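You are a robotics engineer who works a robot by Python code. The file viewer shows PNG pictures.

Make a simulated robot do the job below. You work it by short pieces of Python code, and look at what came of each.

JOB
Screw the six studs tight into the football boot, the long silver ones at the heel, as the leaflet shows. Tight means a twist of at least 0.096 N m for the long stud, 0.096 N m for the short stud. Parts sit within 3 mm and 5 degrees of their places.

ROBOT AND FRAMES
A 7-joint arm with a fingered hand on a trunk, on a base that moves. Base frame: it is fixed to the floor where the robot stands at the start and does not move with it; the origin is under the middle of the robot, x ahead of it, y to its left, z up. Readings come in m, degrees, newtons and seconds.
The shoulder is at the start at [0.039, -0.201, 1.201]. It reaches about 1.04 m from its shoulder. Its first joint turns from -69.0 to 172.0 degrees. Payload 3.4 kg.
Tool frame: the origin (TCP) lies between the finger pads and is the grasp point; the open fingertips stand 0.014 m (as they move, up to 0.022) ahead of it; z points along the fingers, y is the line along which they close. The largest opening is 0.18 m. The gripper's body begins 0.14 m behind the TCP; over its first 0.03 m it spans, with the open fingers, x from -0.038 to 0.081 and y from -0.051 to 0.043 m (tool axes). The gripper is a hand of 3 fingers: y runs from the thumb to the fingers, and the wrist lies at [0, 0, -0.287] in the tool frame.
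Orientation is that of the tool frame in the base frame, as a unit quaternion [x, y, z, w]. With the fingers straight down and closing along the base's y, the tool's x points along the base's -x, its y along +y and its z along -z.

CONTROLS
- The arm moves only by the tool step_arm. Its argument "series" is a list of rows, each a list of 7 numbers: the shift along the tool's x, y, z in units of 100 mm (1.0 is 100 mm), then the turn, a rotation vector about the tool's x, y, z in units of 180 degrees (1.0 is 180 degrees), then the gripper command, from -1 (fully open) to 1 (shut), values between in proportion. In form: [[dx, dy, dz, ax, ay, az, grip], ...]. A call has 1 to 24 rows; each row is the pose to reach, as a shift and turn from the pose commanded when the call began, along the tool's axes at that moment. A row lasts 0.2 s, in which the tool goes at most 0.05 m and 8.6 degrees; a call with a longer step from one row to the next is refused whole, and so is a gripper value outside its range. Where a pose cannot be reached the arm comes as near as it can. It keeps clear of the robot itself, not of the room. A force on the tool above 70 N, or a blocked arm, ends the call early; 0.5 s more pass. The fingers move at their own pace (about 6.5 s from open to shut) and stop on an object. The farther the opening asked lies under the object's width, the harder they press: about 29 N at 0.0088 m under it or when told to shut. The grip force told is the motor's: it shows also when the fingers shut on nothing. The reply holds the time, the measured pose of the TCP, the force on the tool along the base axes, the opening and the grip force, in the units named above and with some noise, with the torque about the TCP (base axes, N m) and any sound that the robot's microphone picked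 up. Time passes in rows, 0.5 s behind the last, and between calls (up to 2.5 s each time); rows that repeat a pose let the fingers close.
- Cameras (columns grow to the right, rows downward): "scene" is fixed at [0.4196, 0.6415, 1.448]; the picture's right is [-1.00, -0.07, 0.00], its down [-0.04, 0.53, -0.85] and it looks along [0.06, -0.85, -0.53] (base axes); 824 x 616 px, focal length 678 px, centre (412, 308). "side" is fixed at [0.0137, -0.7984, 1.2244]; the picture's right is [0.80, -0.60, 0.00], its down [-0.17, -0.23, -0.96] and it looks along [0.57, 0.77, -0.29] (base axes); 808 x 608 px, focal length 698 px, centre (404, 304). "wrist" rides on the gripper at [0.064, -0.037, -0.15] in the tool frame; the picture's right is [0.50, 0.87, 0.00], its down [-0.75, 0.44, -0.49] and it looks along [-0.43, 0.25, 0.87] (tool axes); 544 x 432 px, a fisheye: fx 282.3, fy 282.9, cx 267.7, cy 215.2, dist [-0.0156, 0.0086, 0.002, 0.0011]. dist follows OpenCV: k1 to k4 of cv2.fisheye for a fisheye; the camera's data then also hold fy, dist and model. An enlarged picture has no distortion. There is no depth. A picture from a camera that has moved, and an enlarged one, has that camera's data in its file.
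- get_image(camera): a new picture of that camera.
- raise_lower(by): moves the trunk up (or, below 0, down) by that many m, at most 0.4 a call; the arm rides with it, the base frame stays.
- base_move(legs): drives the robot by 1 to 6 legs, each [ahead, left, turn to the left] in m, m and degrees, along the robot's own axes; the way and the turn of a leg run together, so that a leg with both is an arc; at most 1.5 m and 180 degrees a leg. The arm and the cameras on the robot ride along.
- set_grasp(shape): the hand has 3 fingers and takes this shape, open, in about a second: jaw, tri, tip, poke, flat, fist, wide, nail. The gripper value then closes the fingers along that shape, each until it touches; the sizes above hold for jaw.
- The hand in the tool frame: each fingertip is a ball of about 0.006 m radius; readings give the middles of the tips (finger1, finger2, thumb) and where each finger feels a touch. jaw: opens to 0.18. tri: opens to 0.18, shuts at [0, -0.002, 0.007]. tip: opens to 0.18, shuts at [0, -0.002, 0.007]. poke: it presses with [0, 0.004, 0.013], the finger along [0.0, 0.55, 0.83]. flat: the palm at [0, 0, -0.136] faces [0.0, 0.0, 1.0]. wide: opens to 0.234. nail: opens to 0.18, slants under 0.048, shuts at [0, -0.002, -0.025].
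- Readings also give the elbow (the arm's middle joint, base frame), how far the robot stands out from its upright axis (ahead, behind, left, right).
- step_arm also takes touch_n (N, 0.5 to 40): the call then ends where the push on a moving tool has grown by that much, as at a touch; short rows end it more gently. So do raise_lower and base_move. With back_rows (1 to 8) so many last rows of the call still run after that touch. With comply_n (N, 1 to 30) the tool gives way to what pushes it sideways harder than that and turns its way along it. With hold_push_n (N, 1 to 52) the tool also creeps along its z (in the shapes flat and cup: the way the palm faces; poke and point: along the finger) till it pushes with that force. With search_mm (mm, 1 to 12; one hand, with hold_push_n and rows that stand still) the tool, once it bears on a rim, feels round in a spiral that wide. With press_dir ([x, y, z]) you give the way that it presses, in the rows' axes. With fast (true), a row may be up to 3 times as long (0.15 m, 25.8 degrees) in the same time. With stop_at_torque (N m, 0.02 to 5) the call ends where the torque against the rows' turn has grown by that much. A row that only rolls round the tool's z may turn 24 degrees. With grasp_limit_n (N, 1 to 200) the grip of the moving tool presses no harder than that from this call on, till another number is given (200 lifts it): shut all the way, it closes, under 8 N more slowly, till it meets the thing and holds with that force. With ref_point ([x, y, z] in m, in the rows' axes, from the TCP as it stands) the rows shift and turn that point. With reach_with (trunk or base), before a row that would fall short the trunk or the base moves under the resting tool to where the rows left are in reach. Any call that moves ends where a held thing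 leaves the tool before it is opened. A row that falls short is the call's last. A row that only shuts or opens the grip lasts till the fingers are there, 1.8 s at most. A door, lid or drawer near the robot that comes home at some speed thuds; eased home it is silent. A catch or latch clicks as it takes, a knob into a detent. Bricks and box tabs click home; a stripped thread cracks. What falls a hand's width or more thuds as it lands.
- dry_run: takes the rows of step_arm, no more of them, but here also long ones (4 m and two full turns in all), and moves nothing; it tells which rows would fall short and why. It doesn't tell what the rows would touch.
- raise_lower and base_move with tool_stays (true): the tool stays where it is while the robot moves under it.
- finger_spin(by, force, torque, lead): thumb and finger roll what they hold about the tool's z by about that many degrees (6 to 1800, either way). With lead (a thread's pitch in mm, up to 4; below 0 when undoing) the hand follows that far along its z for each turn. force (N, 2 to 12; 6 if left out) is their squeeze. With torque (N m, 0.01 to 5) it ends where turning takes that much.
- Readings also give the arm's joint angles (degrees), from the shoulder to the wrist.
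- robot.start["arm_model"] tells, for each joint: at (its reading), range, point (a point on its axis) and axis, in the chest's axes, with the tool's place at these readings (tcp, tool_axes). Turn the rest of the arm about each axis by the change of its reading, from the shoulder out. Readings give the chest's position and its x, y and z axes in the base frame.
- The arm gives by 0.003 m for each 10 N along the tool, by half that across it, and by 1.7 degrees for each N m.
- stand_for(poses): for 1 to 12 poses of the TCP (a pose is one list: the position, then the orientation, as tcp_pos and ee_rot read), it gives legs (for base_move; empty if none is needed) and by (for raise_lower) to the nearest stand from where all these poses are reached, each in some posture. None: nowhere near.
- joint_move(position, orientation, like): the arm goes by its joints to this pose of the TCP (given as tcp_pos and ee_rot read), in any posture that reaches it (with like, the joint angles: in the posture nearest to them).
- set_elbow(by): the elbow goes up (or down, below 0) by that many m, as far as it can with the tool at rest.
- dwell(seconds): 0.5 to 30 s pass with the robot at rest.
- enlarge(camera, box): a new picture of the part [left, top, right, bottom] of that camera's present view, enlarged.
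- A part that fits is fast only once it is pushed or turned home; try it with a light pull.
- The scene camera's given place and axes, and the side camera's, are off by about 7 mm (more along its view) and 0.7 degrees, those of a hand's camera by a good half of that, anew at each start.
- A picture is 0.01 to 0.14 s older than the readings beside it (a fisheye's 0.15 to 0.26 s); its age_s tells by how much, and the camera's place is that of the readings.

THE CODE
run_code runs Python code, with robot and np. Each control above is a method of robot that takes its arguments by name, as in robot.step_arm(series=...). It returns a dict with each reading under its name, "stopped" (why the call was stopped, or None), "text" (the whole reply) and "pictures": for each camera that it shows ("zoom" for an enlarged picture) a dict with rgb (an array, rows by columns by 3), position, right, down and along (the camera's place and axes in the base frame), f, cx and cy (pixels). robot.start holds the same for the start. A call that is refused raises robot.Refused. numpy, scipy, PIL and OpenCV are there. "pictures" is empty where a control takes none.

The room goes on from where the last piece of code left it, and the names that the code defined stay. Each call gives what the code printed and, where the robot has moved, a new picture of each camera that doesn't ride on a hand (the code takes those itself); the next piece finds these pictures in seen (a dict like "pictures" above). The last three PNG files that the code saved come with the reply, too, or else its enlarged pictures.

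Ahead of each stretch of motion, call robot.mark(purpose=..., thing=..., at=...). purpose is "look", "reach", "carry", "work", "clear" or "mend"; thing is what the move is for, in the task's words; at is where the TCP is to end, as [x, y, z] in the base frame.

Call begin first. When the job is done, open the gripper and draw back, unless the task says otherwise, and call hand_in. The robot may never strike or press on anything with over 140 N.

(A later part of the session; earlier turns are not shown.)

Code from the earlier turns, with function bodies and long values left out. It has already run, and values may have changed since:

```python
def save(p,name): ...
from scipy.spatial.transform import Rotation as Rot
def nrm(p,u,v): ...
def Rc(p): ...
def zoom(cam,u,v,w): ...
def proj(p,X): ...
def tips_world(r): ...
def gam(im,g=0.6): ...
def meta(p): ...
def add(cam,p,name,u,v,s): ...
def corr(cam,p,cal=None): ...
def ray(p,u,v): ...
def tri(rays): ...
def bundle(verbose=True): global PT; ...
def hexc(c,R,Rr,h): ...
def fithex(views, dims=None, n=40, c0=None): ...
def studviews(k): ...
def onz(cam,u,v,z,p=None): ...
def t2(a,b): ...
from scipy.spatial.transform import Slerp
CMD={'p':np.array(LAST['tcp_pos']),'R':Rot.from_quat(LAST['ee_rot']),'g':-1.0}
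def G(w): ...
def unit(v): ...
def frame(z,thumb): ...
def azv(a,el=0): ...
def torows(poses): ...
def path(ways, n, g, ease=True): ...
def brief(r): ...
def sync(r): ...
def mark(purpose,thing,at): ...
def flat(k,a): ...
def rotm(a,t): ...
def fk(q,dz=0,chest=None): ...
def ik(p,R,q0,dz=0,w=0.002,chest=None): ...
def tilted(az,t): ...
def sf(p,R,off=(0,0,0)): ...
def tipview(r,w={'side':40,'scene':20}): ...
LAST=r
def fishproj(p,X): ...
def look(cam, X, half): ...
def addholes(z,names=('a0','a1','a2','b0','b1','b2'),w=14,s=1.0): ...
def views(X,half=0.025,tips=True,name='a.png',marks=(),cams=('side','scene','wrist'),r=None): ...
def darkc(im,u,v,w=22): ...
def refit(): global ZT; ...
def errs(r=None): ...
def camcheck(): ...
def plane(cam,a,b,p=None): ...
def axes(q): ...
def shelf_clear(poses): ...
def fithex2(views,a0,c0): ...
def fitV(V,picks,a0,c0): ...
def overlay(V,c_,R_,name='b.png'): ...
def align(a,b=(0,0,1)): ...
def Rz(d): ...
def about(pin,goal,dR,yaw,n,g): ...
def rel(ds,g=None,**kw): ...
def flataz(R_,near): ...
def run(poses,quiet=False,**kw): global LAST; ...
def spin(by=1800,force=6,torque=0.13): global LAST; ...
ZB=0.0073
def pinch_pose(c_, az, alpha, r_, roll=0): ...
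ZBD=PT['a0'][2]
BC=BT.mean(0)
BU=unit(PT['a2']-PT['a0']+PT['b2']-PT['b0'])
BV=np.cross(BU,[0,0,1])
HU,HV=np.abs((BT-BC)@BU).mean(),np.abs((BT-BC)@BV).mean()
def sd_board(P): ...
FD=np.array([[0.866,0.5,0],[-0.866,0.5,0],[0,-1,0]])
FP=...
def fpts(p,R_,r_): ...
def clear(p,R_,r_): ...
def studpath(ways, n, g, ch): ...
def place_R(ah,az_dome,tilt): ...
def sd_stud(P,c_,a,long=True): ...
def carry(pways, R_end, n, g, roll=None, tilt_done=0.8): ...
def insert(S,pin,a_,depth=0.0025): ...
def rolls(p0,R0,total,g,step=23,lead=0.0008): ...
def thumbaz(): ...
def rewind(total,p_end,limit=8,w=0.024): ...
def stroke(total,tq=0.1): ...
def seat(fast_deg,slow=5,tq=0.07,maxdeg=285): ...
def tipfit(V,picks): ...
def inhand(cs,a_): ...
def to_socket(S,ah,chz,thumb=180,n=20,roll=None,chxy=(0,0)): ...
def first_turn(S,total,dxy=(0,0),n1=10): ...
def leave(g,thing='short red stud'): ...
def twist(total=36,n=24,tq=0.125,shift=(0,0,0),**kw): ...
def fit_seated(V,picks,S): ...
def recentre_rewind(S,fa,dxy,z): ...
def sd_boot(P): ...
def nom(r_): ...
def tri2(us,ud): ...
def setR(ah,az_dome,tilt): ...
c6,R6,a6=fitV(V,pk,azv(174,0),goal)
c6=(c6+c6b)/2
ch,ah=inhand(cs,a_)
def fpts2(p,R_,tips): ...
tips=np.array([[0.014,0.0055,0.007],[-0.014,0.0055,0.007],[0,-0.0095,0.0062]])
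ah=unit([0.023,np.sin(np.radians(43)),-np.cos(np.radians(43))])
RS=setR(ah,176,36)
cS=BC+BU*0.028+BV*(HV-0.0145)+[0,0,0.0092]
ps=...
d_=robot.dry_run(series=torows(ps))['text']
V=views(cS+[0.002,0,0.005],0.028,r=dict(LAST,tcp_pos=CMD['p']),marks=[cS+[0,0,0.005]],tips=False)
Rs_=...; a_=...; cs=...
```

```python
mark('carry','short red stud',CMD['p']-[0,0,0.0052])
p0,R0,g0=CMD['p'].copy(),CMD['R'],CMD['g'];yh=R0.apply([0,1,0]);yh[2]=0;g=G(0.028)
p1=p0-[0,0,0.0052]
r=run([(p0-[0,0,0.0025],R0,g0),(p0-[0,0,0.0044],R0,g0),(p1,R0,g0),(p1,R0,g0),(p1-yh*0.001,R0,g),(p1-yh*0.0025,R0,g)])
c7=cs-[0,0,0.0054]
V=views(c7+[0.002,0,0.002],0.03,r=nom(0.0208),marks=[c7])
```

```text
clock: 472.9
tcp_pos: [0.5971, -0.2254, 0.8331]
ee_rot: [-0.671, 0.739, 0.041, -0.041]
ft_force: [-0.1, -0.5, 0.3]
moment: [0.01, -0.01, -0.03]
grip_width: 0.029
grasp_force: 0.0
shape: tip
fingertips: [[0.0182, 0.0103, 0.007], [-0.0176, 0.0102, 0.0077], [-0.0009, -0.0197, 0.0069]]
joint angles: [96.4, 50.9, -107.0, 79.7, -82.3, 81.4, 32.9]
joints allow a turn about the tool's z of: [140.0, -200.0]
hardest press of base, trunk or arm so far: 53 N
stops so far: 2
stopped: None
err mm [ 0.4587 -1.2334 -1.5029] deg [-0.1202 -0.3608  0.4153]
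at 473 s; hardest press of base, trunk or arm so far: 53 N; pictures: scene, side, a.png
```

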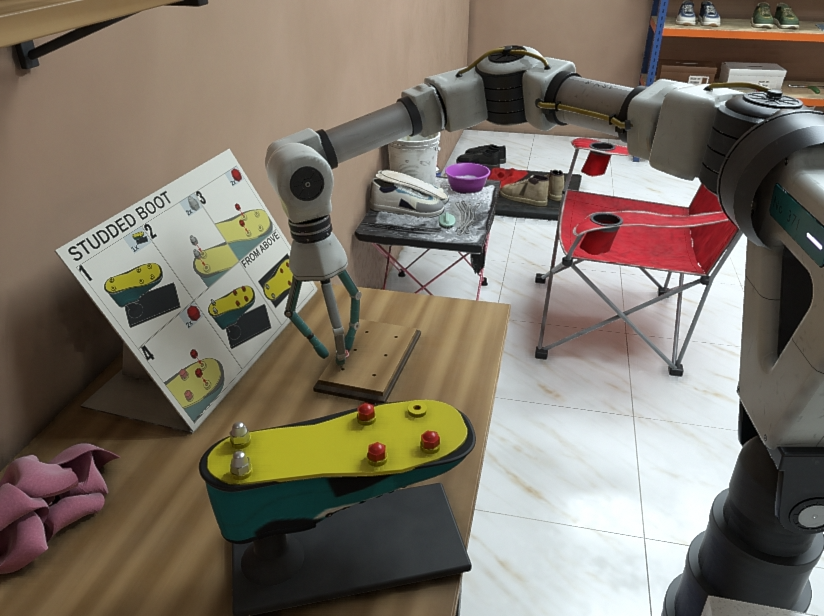

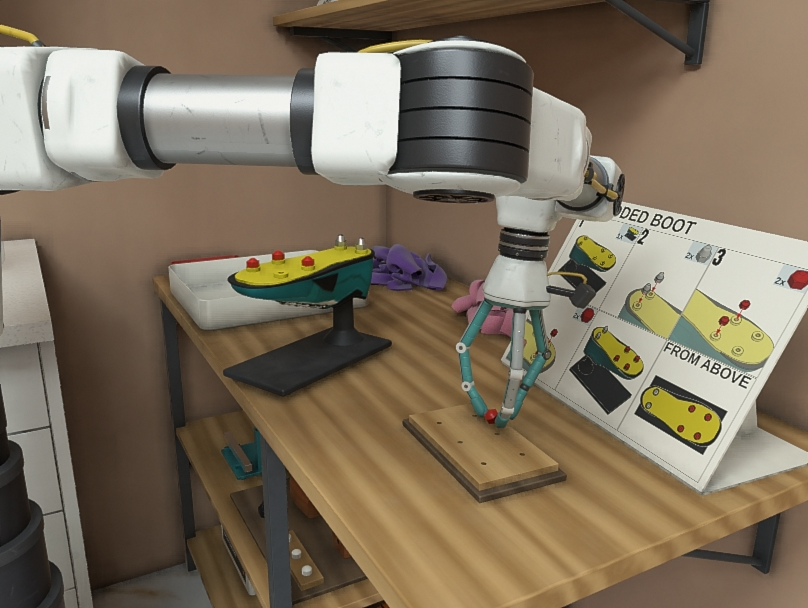

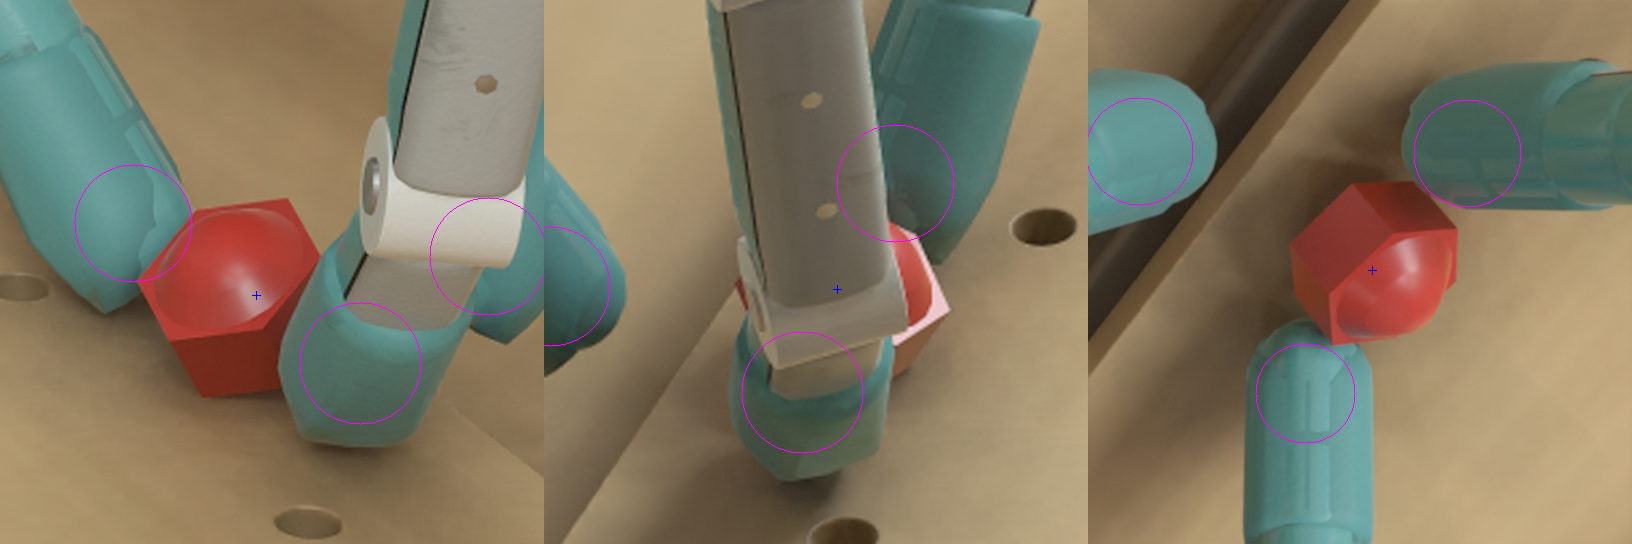

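```python
c7,R7,a7=fitV(V,{'side':([(138,281),(194,211),(289,198),(167,340),(264,329)],[(202,397)]),'scene':([(950,310),(912,234)],[(735,284)])},azv(178,57),c7)
az7=np.degrees(np.arctan2(a7[1],a7[0]))%360;t7=np.degrees(np.arccos(a7[2]))
assert 27<t7<40 and 160<az7<200
pP,RP=pinch_pose(np.r_[c7[:2],ZBD+0.0097],az7,t7,0.0208)
chh=np.array([0,0.0107,ZB]);cc=pP+RP.apply(chh)
ps=studpath([(cc+[0,0,0.003],RP)],7,CMD['g'],chh)
ps=[(p+[0,0,0.004*np.sin(np.pi*(i+1)/7)],R_,g_) for i,(p,R_,g_) in enumerate(ps)]
print([round(min((sd_stud(f,c7,a7,False)-FP[:,3]).min()*1000 for f in fpts(p,R_,0.0208)),1) for p,R_,_ in ps],[round(clear(p,R_,0.0208)[1].min(),1) for p,R_,_ in ps],clear(pP,RP,0.0208)[1])
mark('reach','short red stud',pP)
r=run(ps)
V=views(c7+[0.005,0,0.008],0.034,r=nom(0.0208),marks=[c7])
```

```text
centre [ 0.5862 -0.2225  0.8276] axis [-0.5107  0.0454  0.8586] tilt 30.8 az 174.9 rms 1.20
in tool [-1.9008 10.4547  6.7246] [ 0.0086  0.6085 -0.7935]
[np.float64(1.5), np.float64(1.7), np.float64(2.0), np.float64(2.2), np.float64(2.3), np.float64(2.2), np.float64(2.2)] [np.float64(3.4), np.float64(5.3), np.float64(6.1), np.float64(6.3), np.float64(5.8), np.float64(4.7), np.float64(3.2)] [ 0.2429  0.2429 21.9302]
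clock: 474.9
tcp_pos: [0.5901, -0.2245, 0.8428]
ee_rot: [-0.649, 0.713, -0.193, 0.182]
ft_force: [-0.3, 0.0, -0.6]
moment: [0.02, 0.0, 0.0]
grip_width: 0.0289
grasp_force: 0.0
shape: tip
fingertips: [[0.0176, 0.0097, 0.0071], [-0.0176, 0.0102, 0.0077], [-0.0009, -0.0197, 0.0069]]
joint angles: [98.1, 68.1, -108.1, 117.2, -123.7, 60.9, 65.3]
joints allow a turn about the tool's z of: [110.0, -250.0]
hardest press of base, trunk or arm so far: 53 N
stops so far: 2
stopped: None
err mm [-1.4909 -1.5499 -0.467 ] deg [ 0.5219  0.0338 -0.1554]
at 475 s; hardest press of base, trunk or arm so far: 53 N; pictures: scene, side, a.png
```

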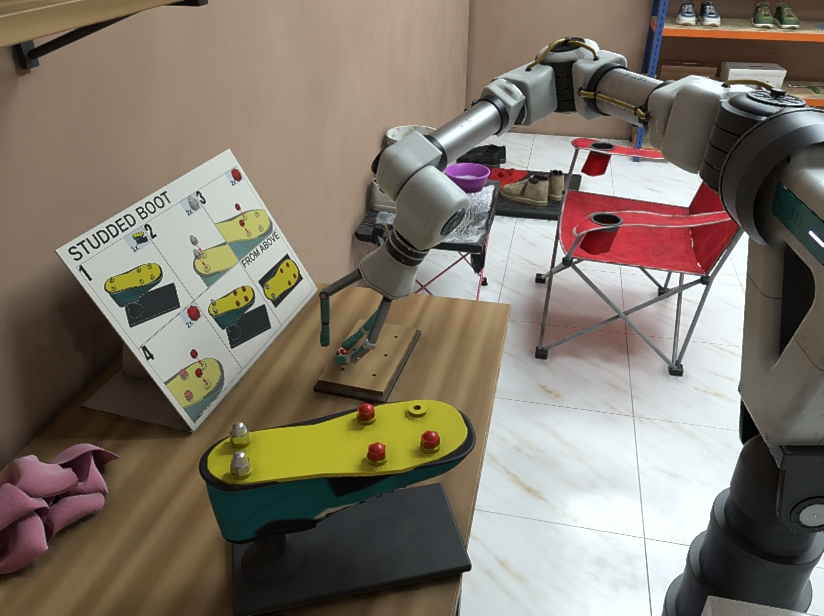

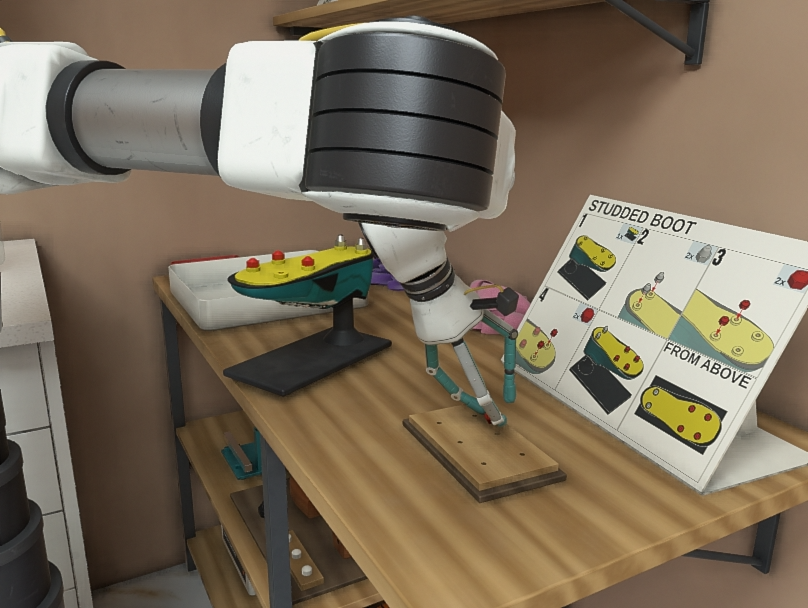

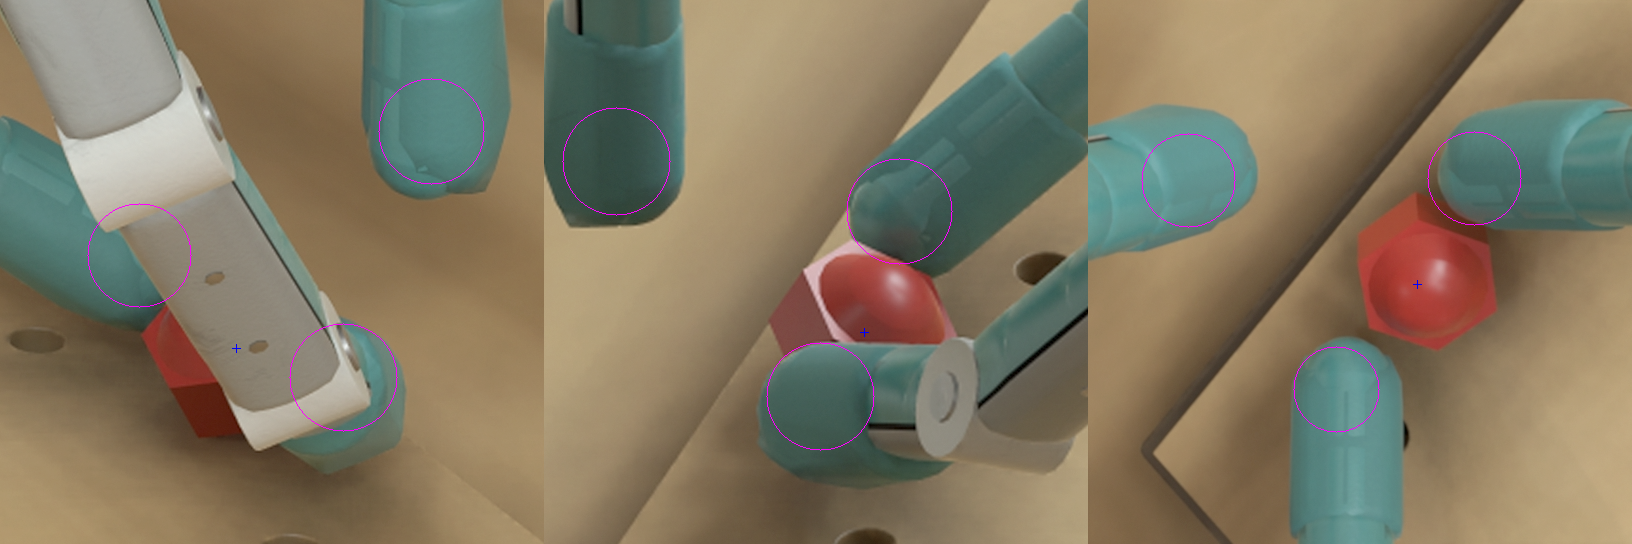

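```python
d=tipfit(V,{'side':[(428,139),(345,380)],'scene':[(622,163),(907,214),(822,402)]})
CMD['p']=CMD['p']+d
pP,RP=pinch_pose(c7+a7*0.0011+azv(az7)*0.0003,az7,t7,0.0208);g=CMD['g']
yv=RP.apply([0,1,0]);gs=G(0.014)
r=run([(pP+[0,0,0.001],RP,g),(pP,RP,g),(pP+yv*.001,RP,gs),(pP+yv*.002,RP,gs),(pP+yv*.002,RP,gs)],grasp_limit_n=4.5)
V=views(c7+[0.002,0,0.004],0.028,r=dict(LAST,tcp_pos=CMD['p']),marks=[c7],tips=False)
```

```text
offset mm [-0.4237 -0.1984 -0.487 ] r 20.76251564559711 rms 2.392812205355329
clock: 476.3
tcp_pos: [0.5896, -0.2243, 0.8397]
ee_rot: [-0.649, 0.713, -0.194, 0.181]
ft_force: [-1.1, 0.3, -0.3]
moment: [0.02, 0.01, -0.02]
grip_width: 0.0192
grasp_force: 4.7
shape: tip
fingertips: [[0.0135, 0.0051, 0.0061], [-0.0144, 0.0056, 0.0066], [-0.0002, -0.0089, 0.0049]]
touch: [[0.009, 0.0062, 0.007], [-0.0098, 0.0056, 0.0057], -]
joint angles: [97.8, 68.2, -108.1, 117.5, -124.1, 60.8, 65.6]
joints allow a turn about the tool's z of: [110.0, -250.0]
hardest press of base, trunk or arm so far: 53 N
stops so far: 2
stopped: None
err mm [ 0.58   -1.5786  0.4084] deg [ 0.3658  0.0407 -0.1985]
at 476 s; hardest press of base, trunk or arm so far: 53 N; pictures: scene, side, a.png
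```

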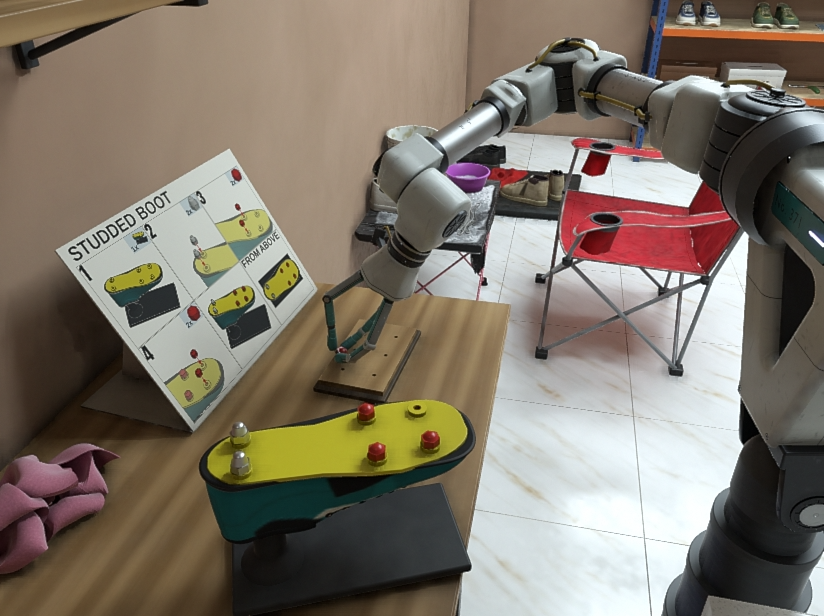

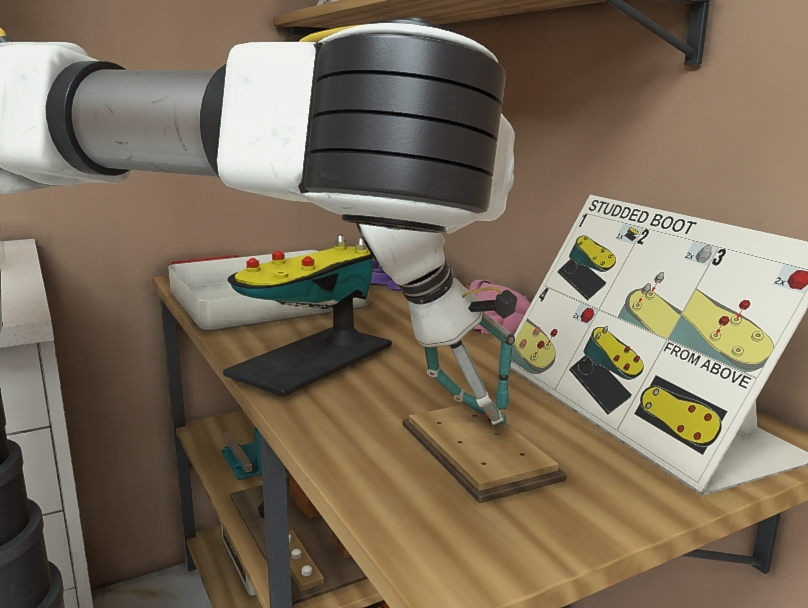

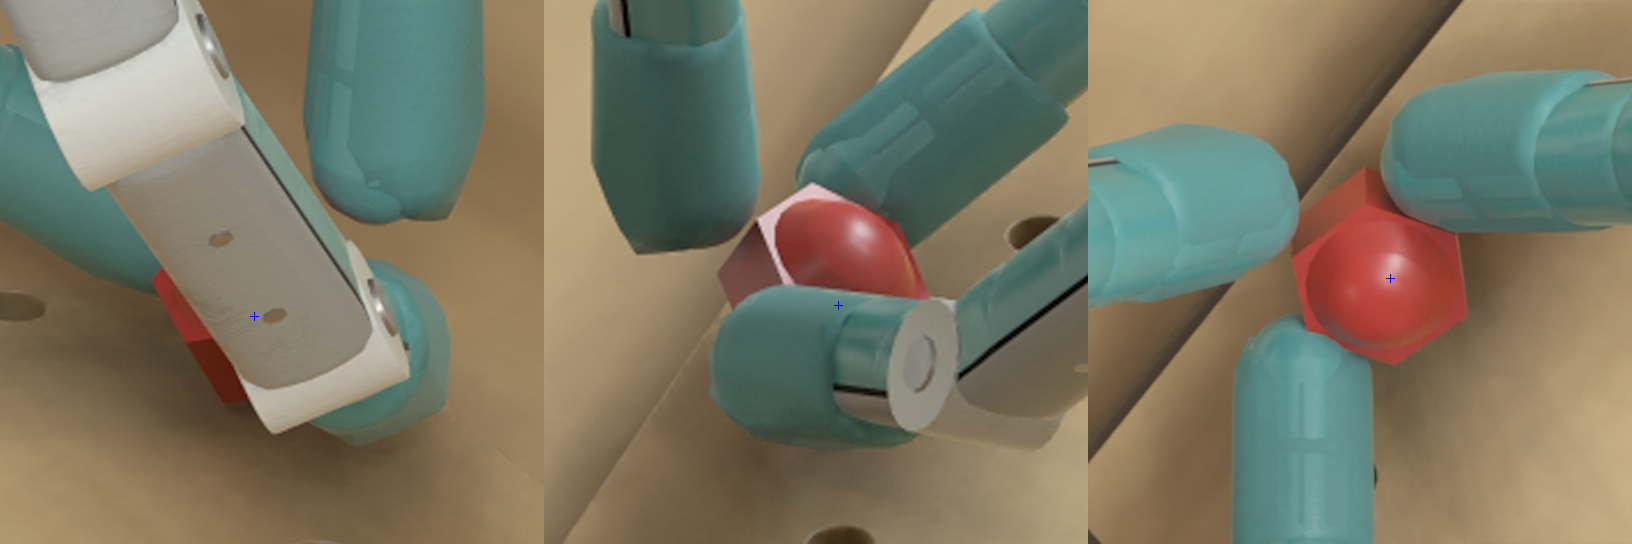

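```python
cs,Rs_,a_=fitV(V,{'side':([(153,283),(186,345)],[(222,404)]),'scene':([(813,183),(756,221),(898,226)],[(716,274)])},a7,c7)
_,_,aw=fitV(V,{'wrist':([(1293,257),(1368,202),(1457,233),(1467,313),(1394,364),(1308,333)],[(1365,168)])},a_,cs)
ch,ah=inhand(cs,unit(a_+aw));print(ch,ah)
assert ah[2]<-0.99 and abs(ch[0])<0.002
S=PT['T1']
CMD['p']=CMD['p']+[0.0005,0.001,0.0005]
r=to_socket(S,ah,ch[2],thumb=172,n=24,roll=-177,chxy=(ch[0],ch[1]))
V=views(S+[0,0,0.011],0.026,r=dict(LAST,tcp_pos=CMD['p']),marks=[S],tips=False)
```

```text
centre [ 0.5875 -0.2228  0.8293] axis [-0.5244  0.092   0.8465] tilt 32.2 az 170.1 rms 0.94
in tool [-1.2569  7.2194  7.7971] [-0.0487  0.023  -0.9986]
centre [ 0.5878 -0.2231  0.8281] axis [-0.541   0.0647  0.8386] tilt 33.0 az 173.2 rms 1.01
in tool [-0.9212  7.6143  8.987 ] [-0.0199  0.039  -0.999 ]
[0.0002 0.0064 0.0078] [-0.0308  0.0295 -0.9991]
roll -177.59131992701575 max step 8.052313140424461 0.031701743657448184
88.0
every row is in reach
fingertips at the last pose, as now bent (base frame): [[0.45, 0.087, 0.989], [0.445, 0.059, 0.99], [0.433, 0.075, 0.99]]
clock: 481.8
tcp_pos: [0.4413, 0.0731, 0.9961]
ee_rot: [0.754, 0.657, 0.001, 0.021]
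ft_force: [0.1, 0.5, 0.1]
moment: [-0.01, -0.01, 0.01]
grip_width: 0.019
grasp_force: 4.6
shape: tip
fingertips: [[0.0135, 0.0048, 0.0054], [-0.0144, 0.0056, 0.0066], [-0.0002, -0.0089, 0.0049]]
touch: [[0.0098, 0.006, 0.0066], [-0.0086, 0.0047, 0.0057], -]
joint angles: [110.7, 25.3, -96.4, 109.1, -77.4, 87.5, -89.6]
joints allow a turn about the tool's z of: [290.0, -80.0]
hardest press of base, trunk or arm so far: 53 N
stops so far: 2
stopped: None
err mm [-2.4239 -4.0597 -0.4013] deg [ 0.2427 -0.2326  0.1418]
at 482 s; hardest press of base, trunk or arm so far: 53 N; pictures: scene, side, a.png
```

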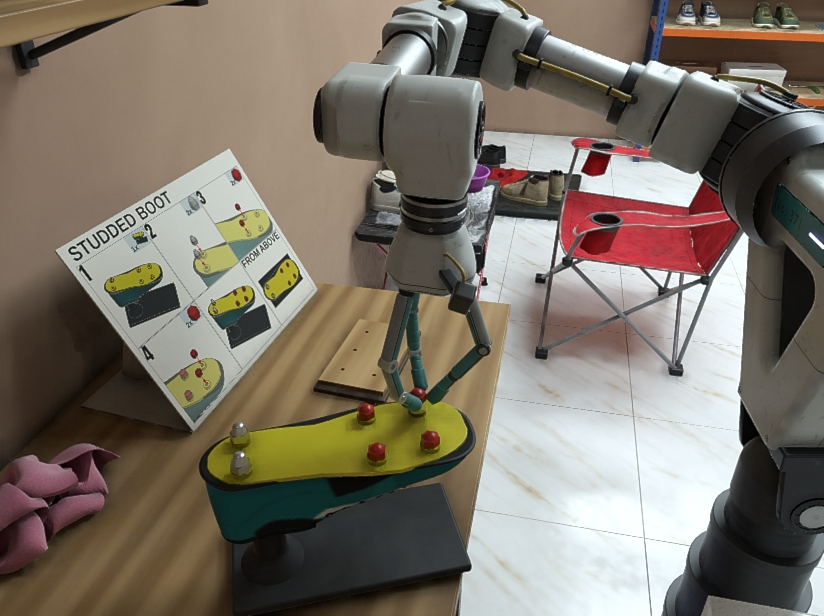

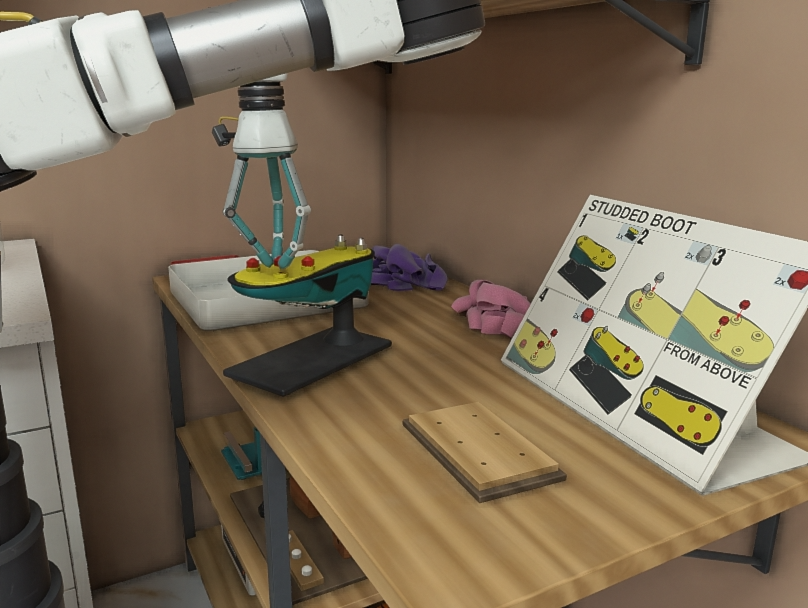

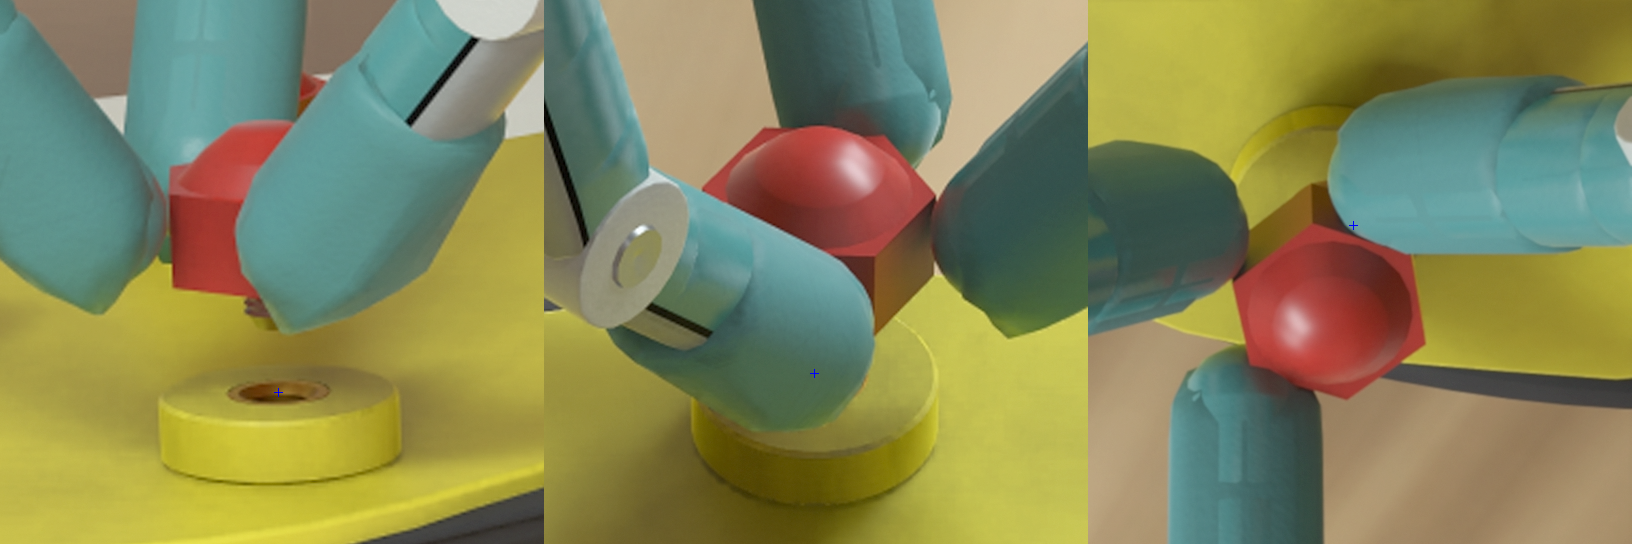

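```python
cs,Rs_,a_=fitV(V,{'side':([(171,196),(170,167)],[(173,288)]),'scene':([(764,128),(885,135),(935,199),(875,256),(703,189)],[(875,335),(933,274)])},np.array([0,0,1.]),S+[0,0,0.015])
overlay(V,cs,Rs_)
_,_,aw=fitV(V,{'wrist':([(1233,280),(1314,223),(1411,255),(1426,343),(1347,400),(1250,365)],[(1312,184),(1249,231)])},a_,cs)
pin=cs-a_*0.00925;print((pin-S)*1000,inhand(cs,a_))
for cam,u in(('side',280.0),('scene',815.5-544)):
    pc=corr(cam,V[cam]);print(cam,(u-0.5-proj(pc,S)[0][0])/V[cam]['f']*((S-pc['position'])@pc['along'])*1000,pc['right'])
```

```text
centre [0.45   0.0761 0.9898] axis [-0.0018 -0.0284  0.9996] tilt 1.6 az -93.6 rms 2.09
in tool [4.3014 8.0423 6.4539] [-0.0544  0.0351 -0.9979]
centre [0.4484 0.0743 0.9868] axis [-0.076  -0.0605  0.9953] tilt 5.6 az -141.5 rms 3.07
in tool [2.4465 6.5286 9.5048] [-0.0963 -0.0342 -0.9948]
[-0.2193  0.1377  5.9176] (array([0.    , 0.0062, 0.0069]), array([-0.0592,  0.0317, -0.9977]))
side 0.1153533344069003 [ 0.7978 -0.6029  0.0046]
scene 0.02587906107444002 [-0.9977 -0.0677  0.0032]
at 482 s; hardest press of base, trunk or arm so far: 53 N; pictures: b.png
```

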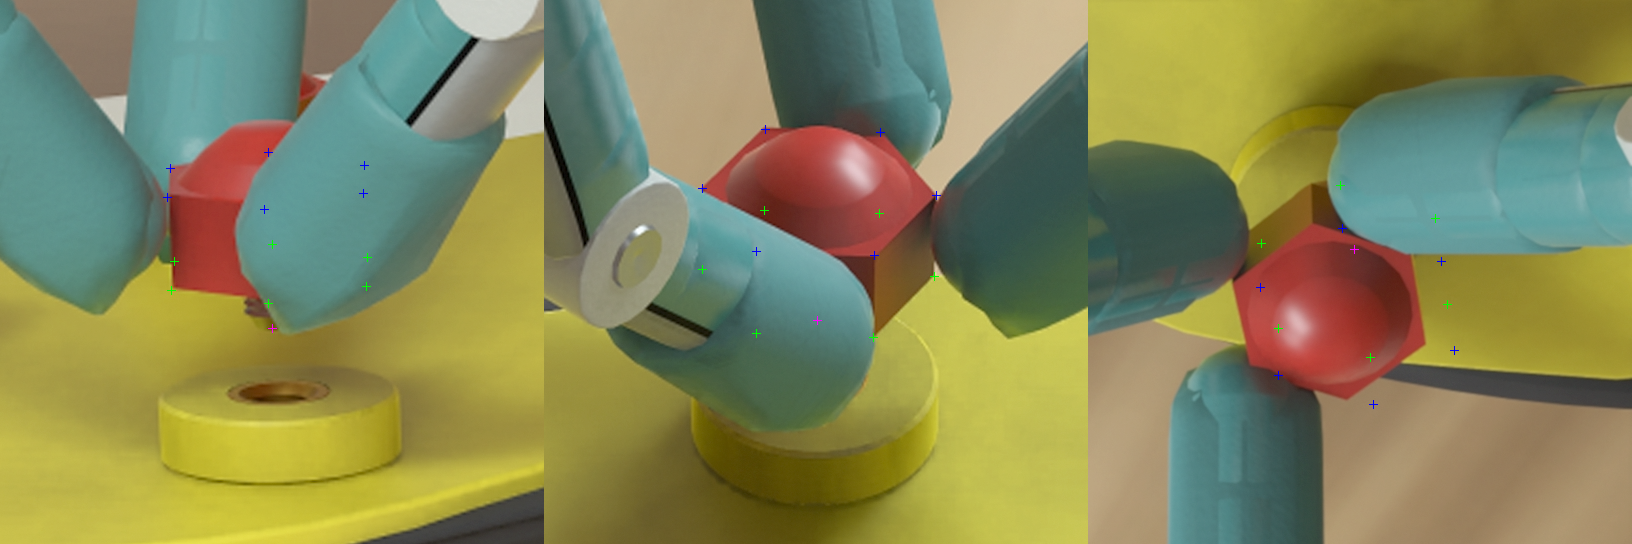

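```python
a_=unit(a_+[0,0,1]);pin=cs-a_*0.00925;ch,ah=inhand(cs,a_)
S2=S+[0,-0.0002,0]
pb=CMD['p'].copy();eb=np.array(LAST['tcp_pos'])-pb
r=insert(S2,pin,a_)
V=views(S+[0,0,0.007],0.026,r=dict(LAST,tcp_pos=CMD['p']),marks=[S],tips=False)
```

```text
clock: 483.5
tcp_pos: [0.4417, 0.0741, 0.9884]
ee_rot: [0.753, 0.658, -0.002, 0.026]
ft_force: [0.7, -0.6, 0.9]
mean force: [0.05, 0.25, 0.64]
moment: [0.01, -0.01, 0.0]
grip_width: 0.019
grasp_force: 4.5
shape: tip
fingertips: [[0.0135, 0.0048, 0.0054], [-0.0144, 0.0056, 0.0066], [-0.0002, -0.0089, 0.0049]]
touch: [[0.0098, 0.0058, 0.0076], [-0.0105, 0.005, 0.0062], -]
joint angles: [110.1, 24.7, -97.0, 109.0, -78.1, 87.5, -89.4]
joints allow a turn about the tool's z of: [290.0, -80.0]
hardest press of base, trunk or arm so far: 53 N
stops so far: 2
stopped: None
err mm [-2.2654 -3.0796  0.3232] deg [ 0.3963 -0.3949  0.2998]
at 484 s; hardest press of base, trunk or arm so far: 53 N; pictures: scene, side, a.png
```

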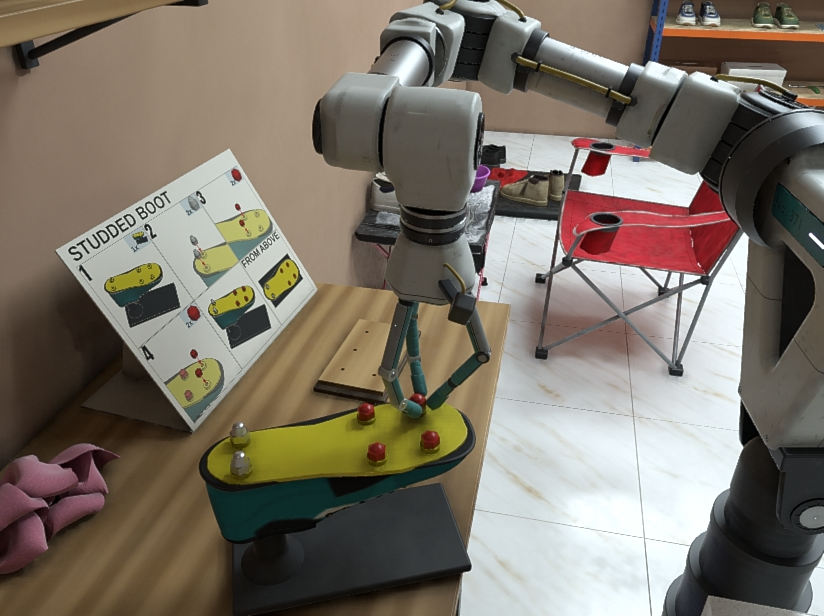

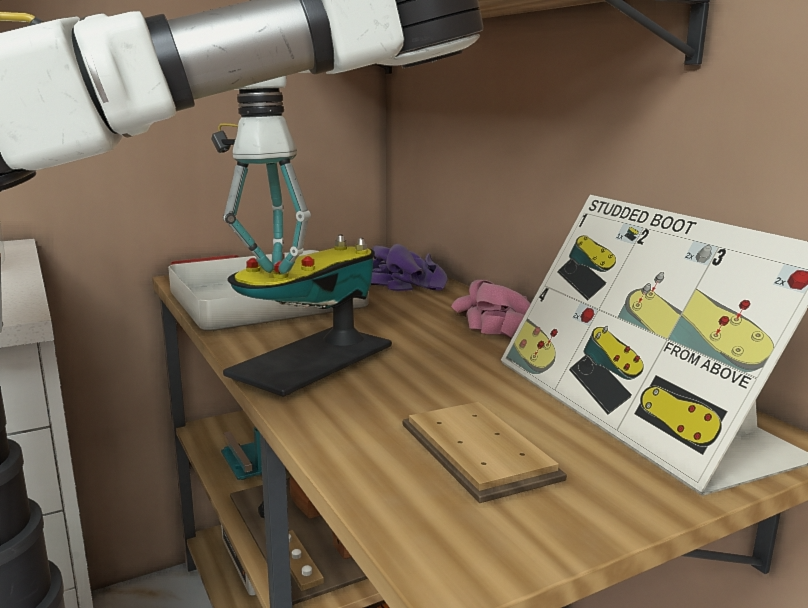

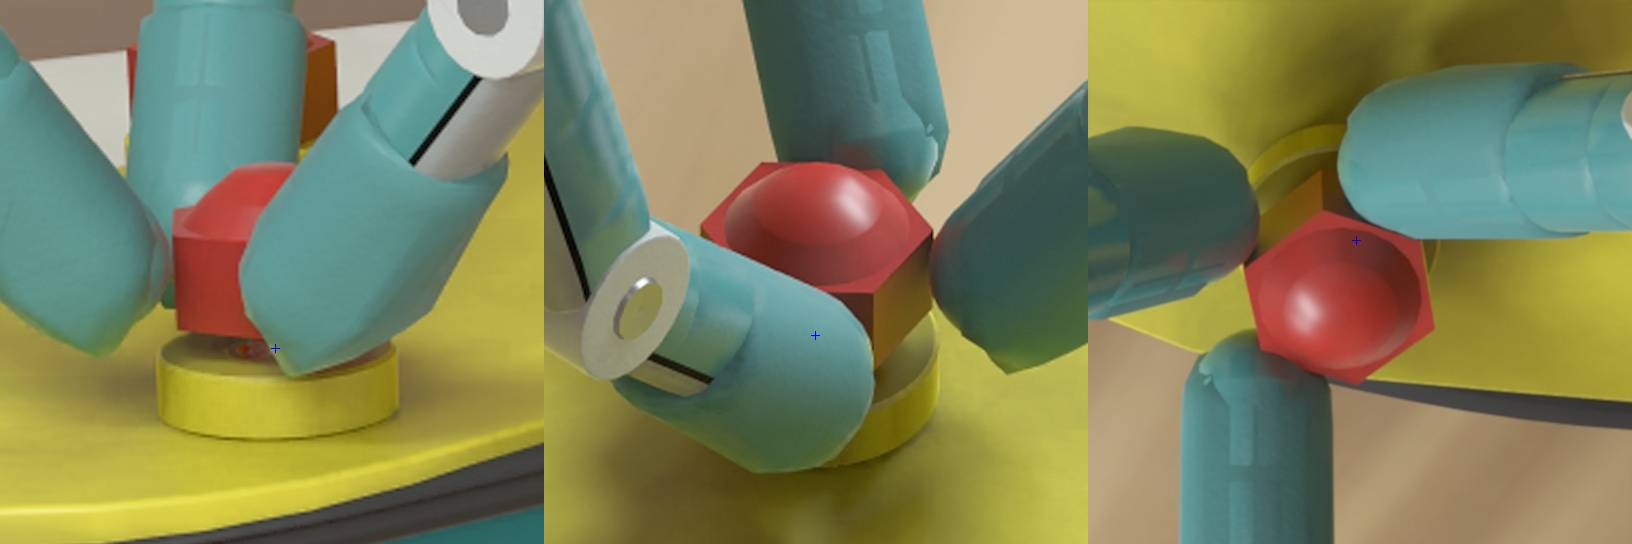

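```python
h,fa=fit_seated(V,{'side':([(175,237),(174,209)],[(177,330)]),'scene':([(762,162),(883,171),(932,235),(872,292),(700,226)],[(873,369)])},S)
assert h<7.9
ax_=CMD['p']+CMD['R'].apply(ch);print((ax_-S)*1000)
w=np.ones(16);w[0]=w[-1]=0.5;an=np.cumsum(w)/w.sum()*247
ps=[(ax_+Rz(-x).apply(CMD['p']-ax_)-[0,0,0.0008*x/360],Rz(-x)*CMD['R'],CMD['g']) for x in an]
mark('work','short red stud',ps[-1][0])
r=run(ps,hold_push_n=1.5,stop_at_torque=0.1)
V=views(S+[0,0,0.007],0.026,r=dict(LAST,tcp_pos=CMD['p']),marks=[S],tips=True)
```

```text
height 7.398758908067084 flats 31.389491612491838 rms 2.793161437319221
[ 0.   -0.2   6.75]
clock: 487.5
tcp_pos: [0.4492, 0.0661, 0.9875]
ee_rot: [-0.169, 0.985, 0.022, 0.023]
ft_force: [1.6, -0.4, 1.3]
moment: [0.03, -0.02, 0.02]
grip_width: 0.0193
grasp_force: 3.3
shape: tip
fingertips: [[0.0131, 0.0027, 0.0061], [-0.0157, 0.007, 0.0072], [-0.0006, -0.01, 0.0045]]
touch: [[0.0092, 0.0047, 0.0063], [-0.0101, 0.0071, 0.0066], -]
joint angles: [124.0, 27.3, -113.9, 111.6, -69.2, 69.7, 146.2]
joints allow a turn about the tool's z of: [50.0, -320.0]
hardest press of base, trunk or arm so far: 53 N
stops so far: 2
stopped in row 16: the held thing left the tool; the commanded pose is now the measured one
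stopped: stopped in row 16: the held thing left the tool; the commanded pose is now the measured one
err mm [-2.4489 -3.6184 -0.0279] deg [ 0.404  -0.3412  4.4598]
SYNCED stopped in row 16: the held thing left the tool; the commanded pose is now the measured one
at 487 s; hardest press of base, trunk or arm so far: 53 N; pictures: scene, side, a.png
```

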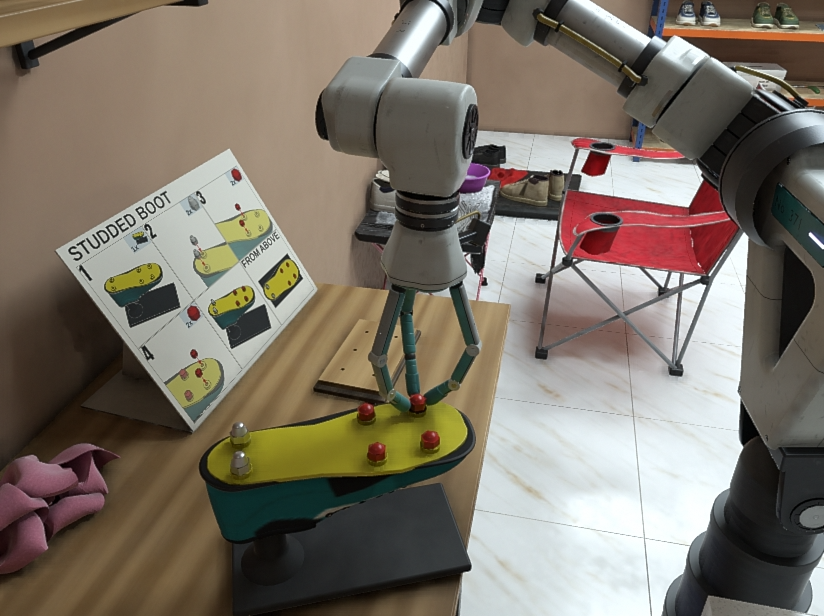

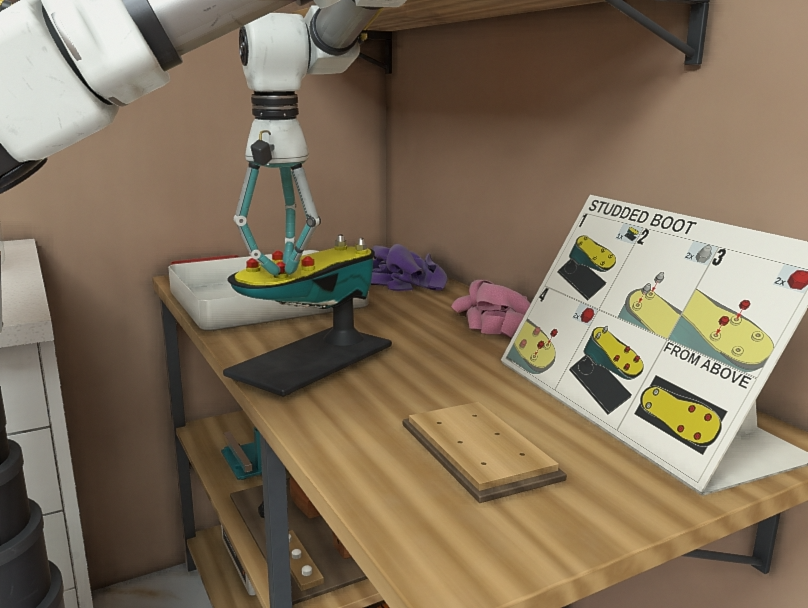

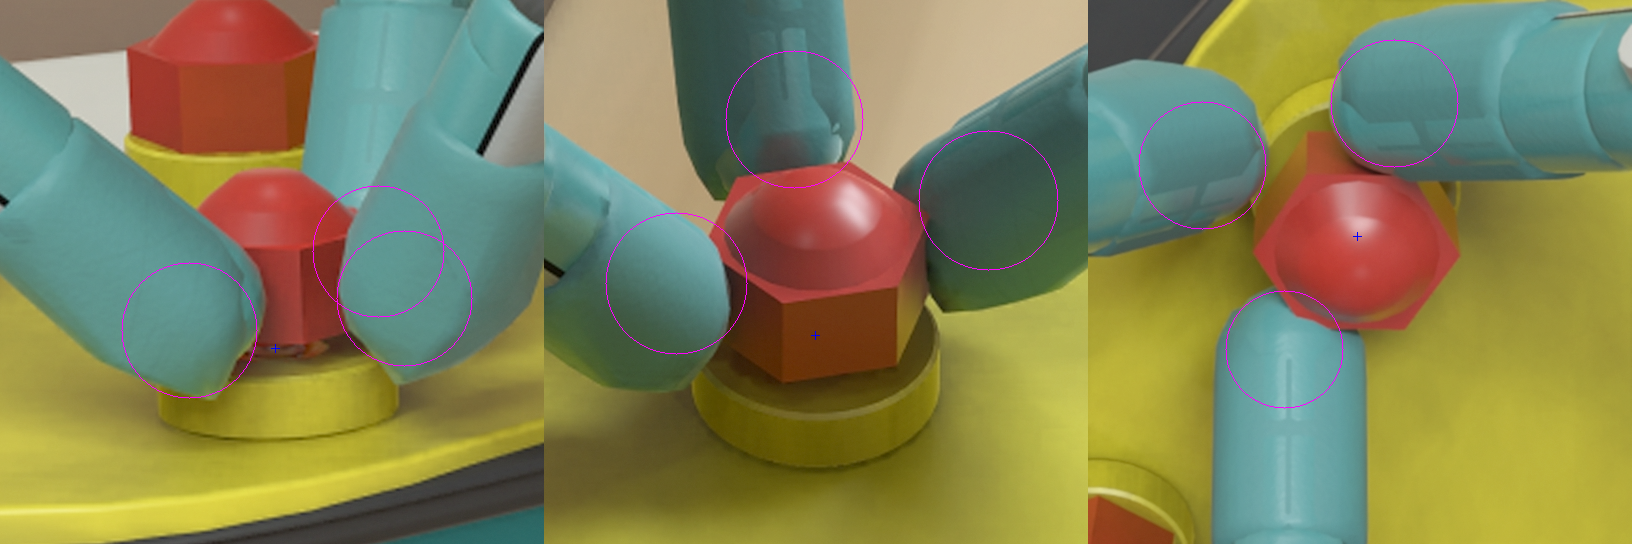

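```python
pk={'side':([(300,249),(353,209)],[(302,344)]),'scene':([(735,178),(848,162),(927,217),(897,287),(782,304),(708,249)],[(783,382),(897,365)])}
h,fa=fit_seated(V,pk,S)
cs,Rs_,a_=fitV(V,pk,np.array([0,0,1.]),S+[0,0,0.007]);print((cs-S)*1000)
cw,_,aw=fitV(V,{'wrist':([(1254,252),(1307,176),(1410,174),(1460,255),(1405,329),(1308,327)],[(1309,132)])},a_,cs)
print('wrist-based offset',(cs-cw)*1000,thumbaz(),CMD['R'].apply([0,0,1]),LAST['elbow'])
```

```text
height 6.912233420490915 flats 47.23227178768077 rms 1.9991507393991492
centre [0.4502 0.0759 0.9814] axis [0.0092 0.0123 0.9999] tilt 0.9 az 53.0 rms 1.75
in tool [-3.929   8.6998  6.5833] [-0.0655  0.044  -0.9969]
[-0.0325 -0.2566  6.806 ]
centre [0.4482 0.0737 0.9792] axis [ 0.0151 -0.0243  0.9996] tilt 1.6 az -58.1 rms 1.02
in tool [-1.1591  7.1727  8.6419] [-0.0589  0.0076 -0.9982]
wrist-based offset [2.0207 2.2526 2.255 ] -70.4748455891853 [ 0.0379  0.0511 -0.998 ] [0.3833, -0.2819, 1.371]
at 487 s; hardest press of base, trunk or arm so far: 53 N; pictures: none, as the robot has not moved
```

```python
CMD['p']=CMD['p']+[0.0023,0.003,0.001]
g=G(0.026);p0,R0=CMD['p'].copy(),CMD['R'];pe=np.r_[S2[:2],S[2]+0.0146];Rv=frame([0,0,-1],azv(thumbaz()))
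Rh=Slerp([0,1],Rot.concatenate([R0,Rv]))(0.6)
rs=rolls(pe,Rv,-298,g,lead=0)
mark('work','short red stud',pe)
r=run([(p0,R0,g),(p0+(pe-p0)*0.6,Rh,g),(pe,Rv,g)]+rs+[(pe,rs[-1][1],1.0)],grasp_limit_n=8)
V=views(S+[0,0,0.007],0.026,r=dict(LAST,tcp_pos=CMD['p']),marks=[S],tips=True)
```

```text
clock: 492.8
tcp_pos: [0.4491, 0.0737, 0.9883]
ee_rot: [0.362, 0.932, 0.0, 0.0]
ft_force: [-1.1, -2.0, 1.2]
moment: [0.0, -0.03, 0.02]
grip_width: 0.0166
grasp_force: 8.1
shape: tip
fingertips: [[0.0121, 0.0071, 0.008], [-0.0116, 0.0078, 0.008], [0.0001, -0.0143, 0.0068]]
touch: [[0.0091, 0.005, 0.0071], [-0.0076, 0.0047, 0.0068], [0.0012, -0.0101, 0.0074]]
joint angles: [102.5, 26.7, -89.0, 107.5, -81.1, 92.5, -146.6]
joints allow a turn about the tool's z of: [350.0, -20.0]
hardest press of base, trunk or arm so far: 53 N
stops so far: 2
stopped: None
err mm [-1.1764 -2.2918 -0.9408] deg [-0.     -0.      0.0213]
at 493 s; hardest press of base, trunk or arm so far: 53 N; pictures: scene, side, a.png
```

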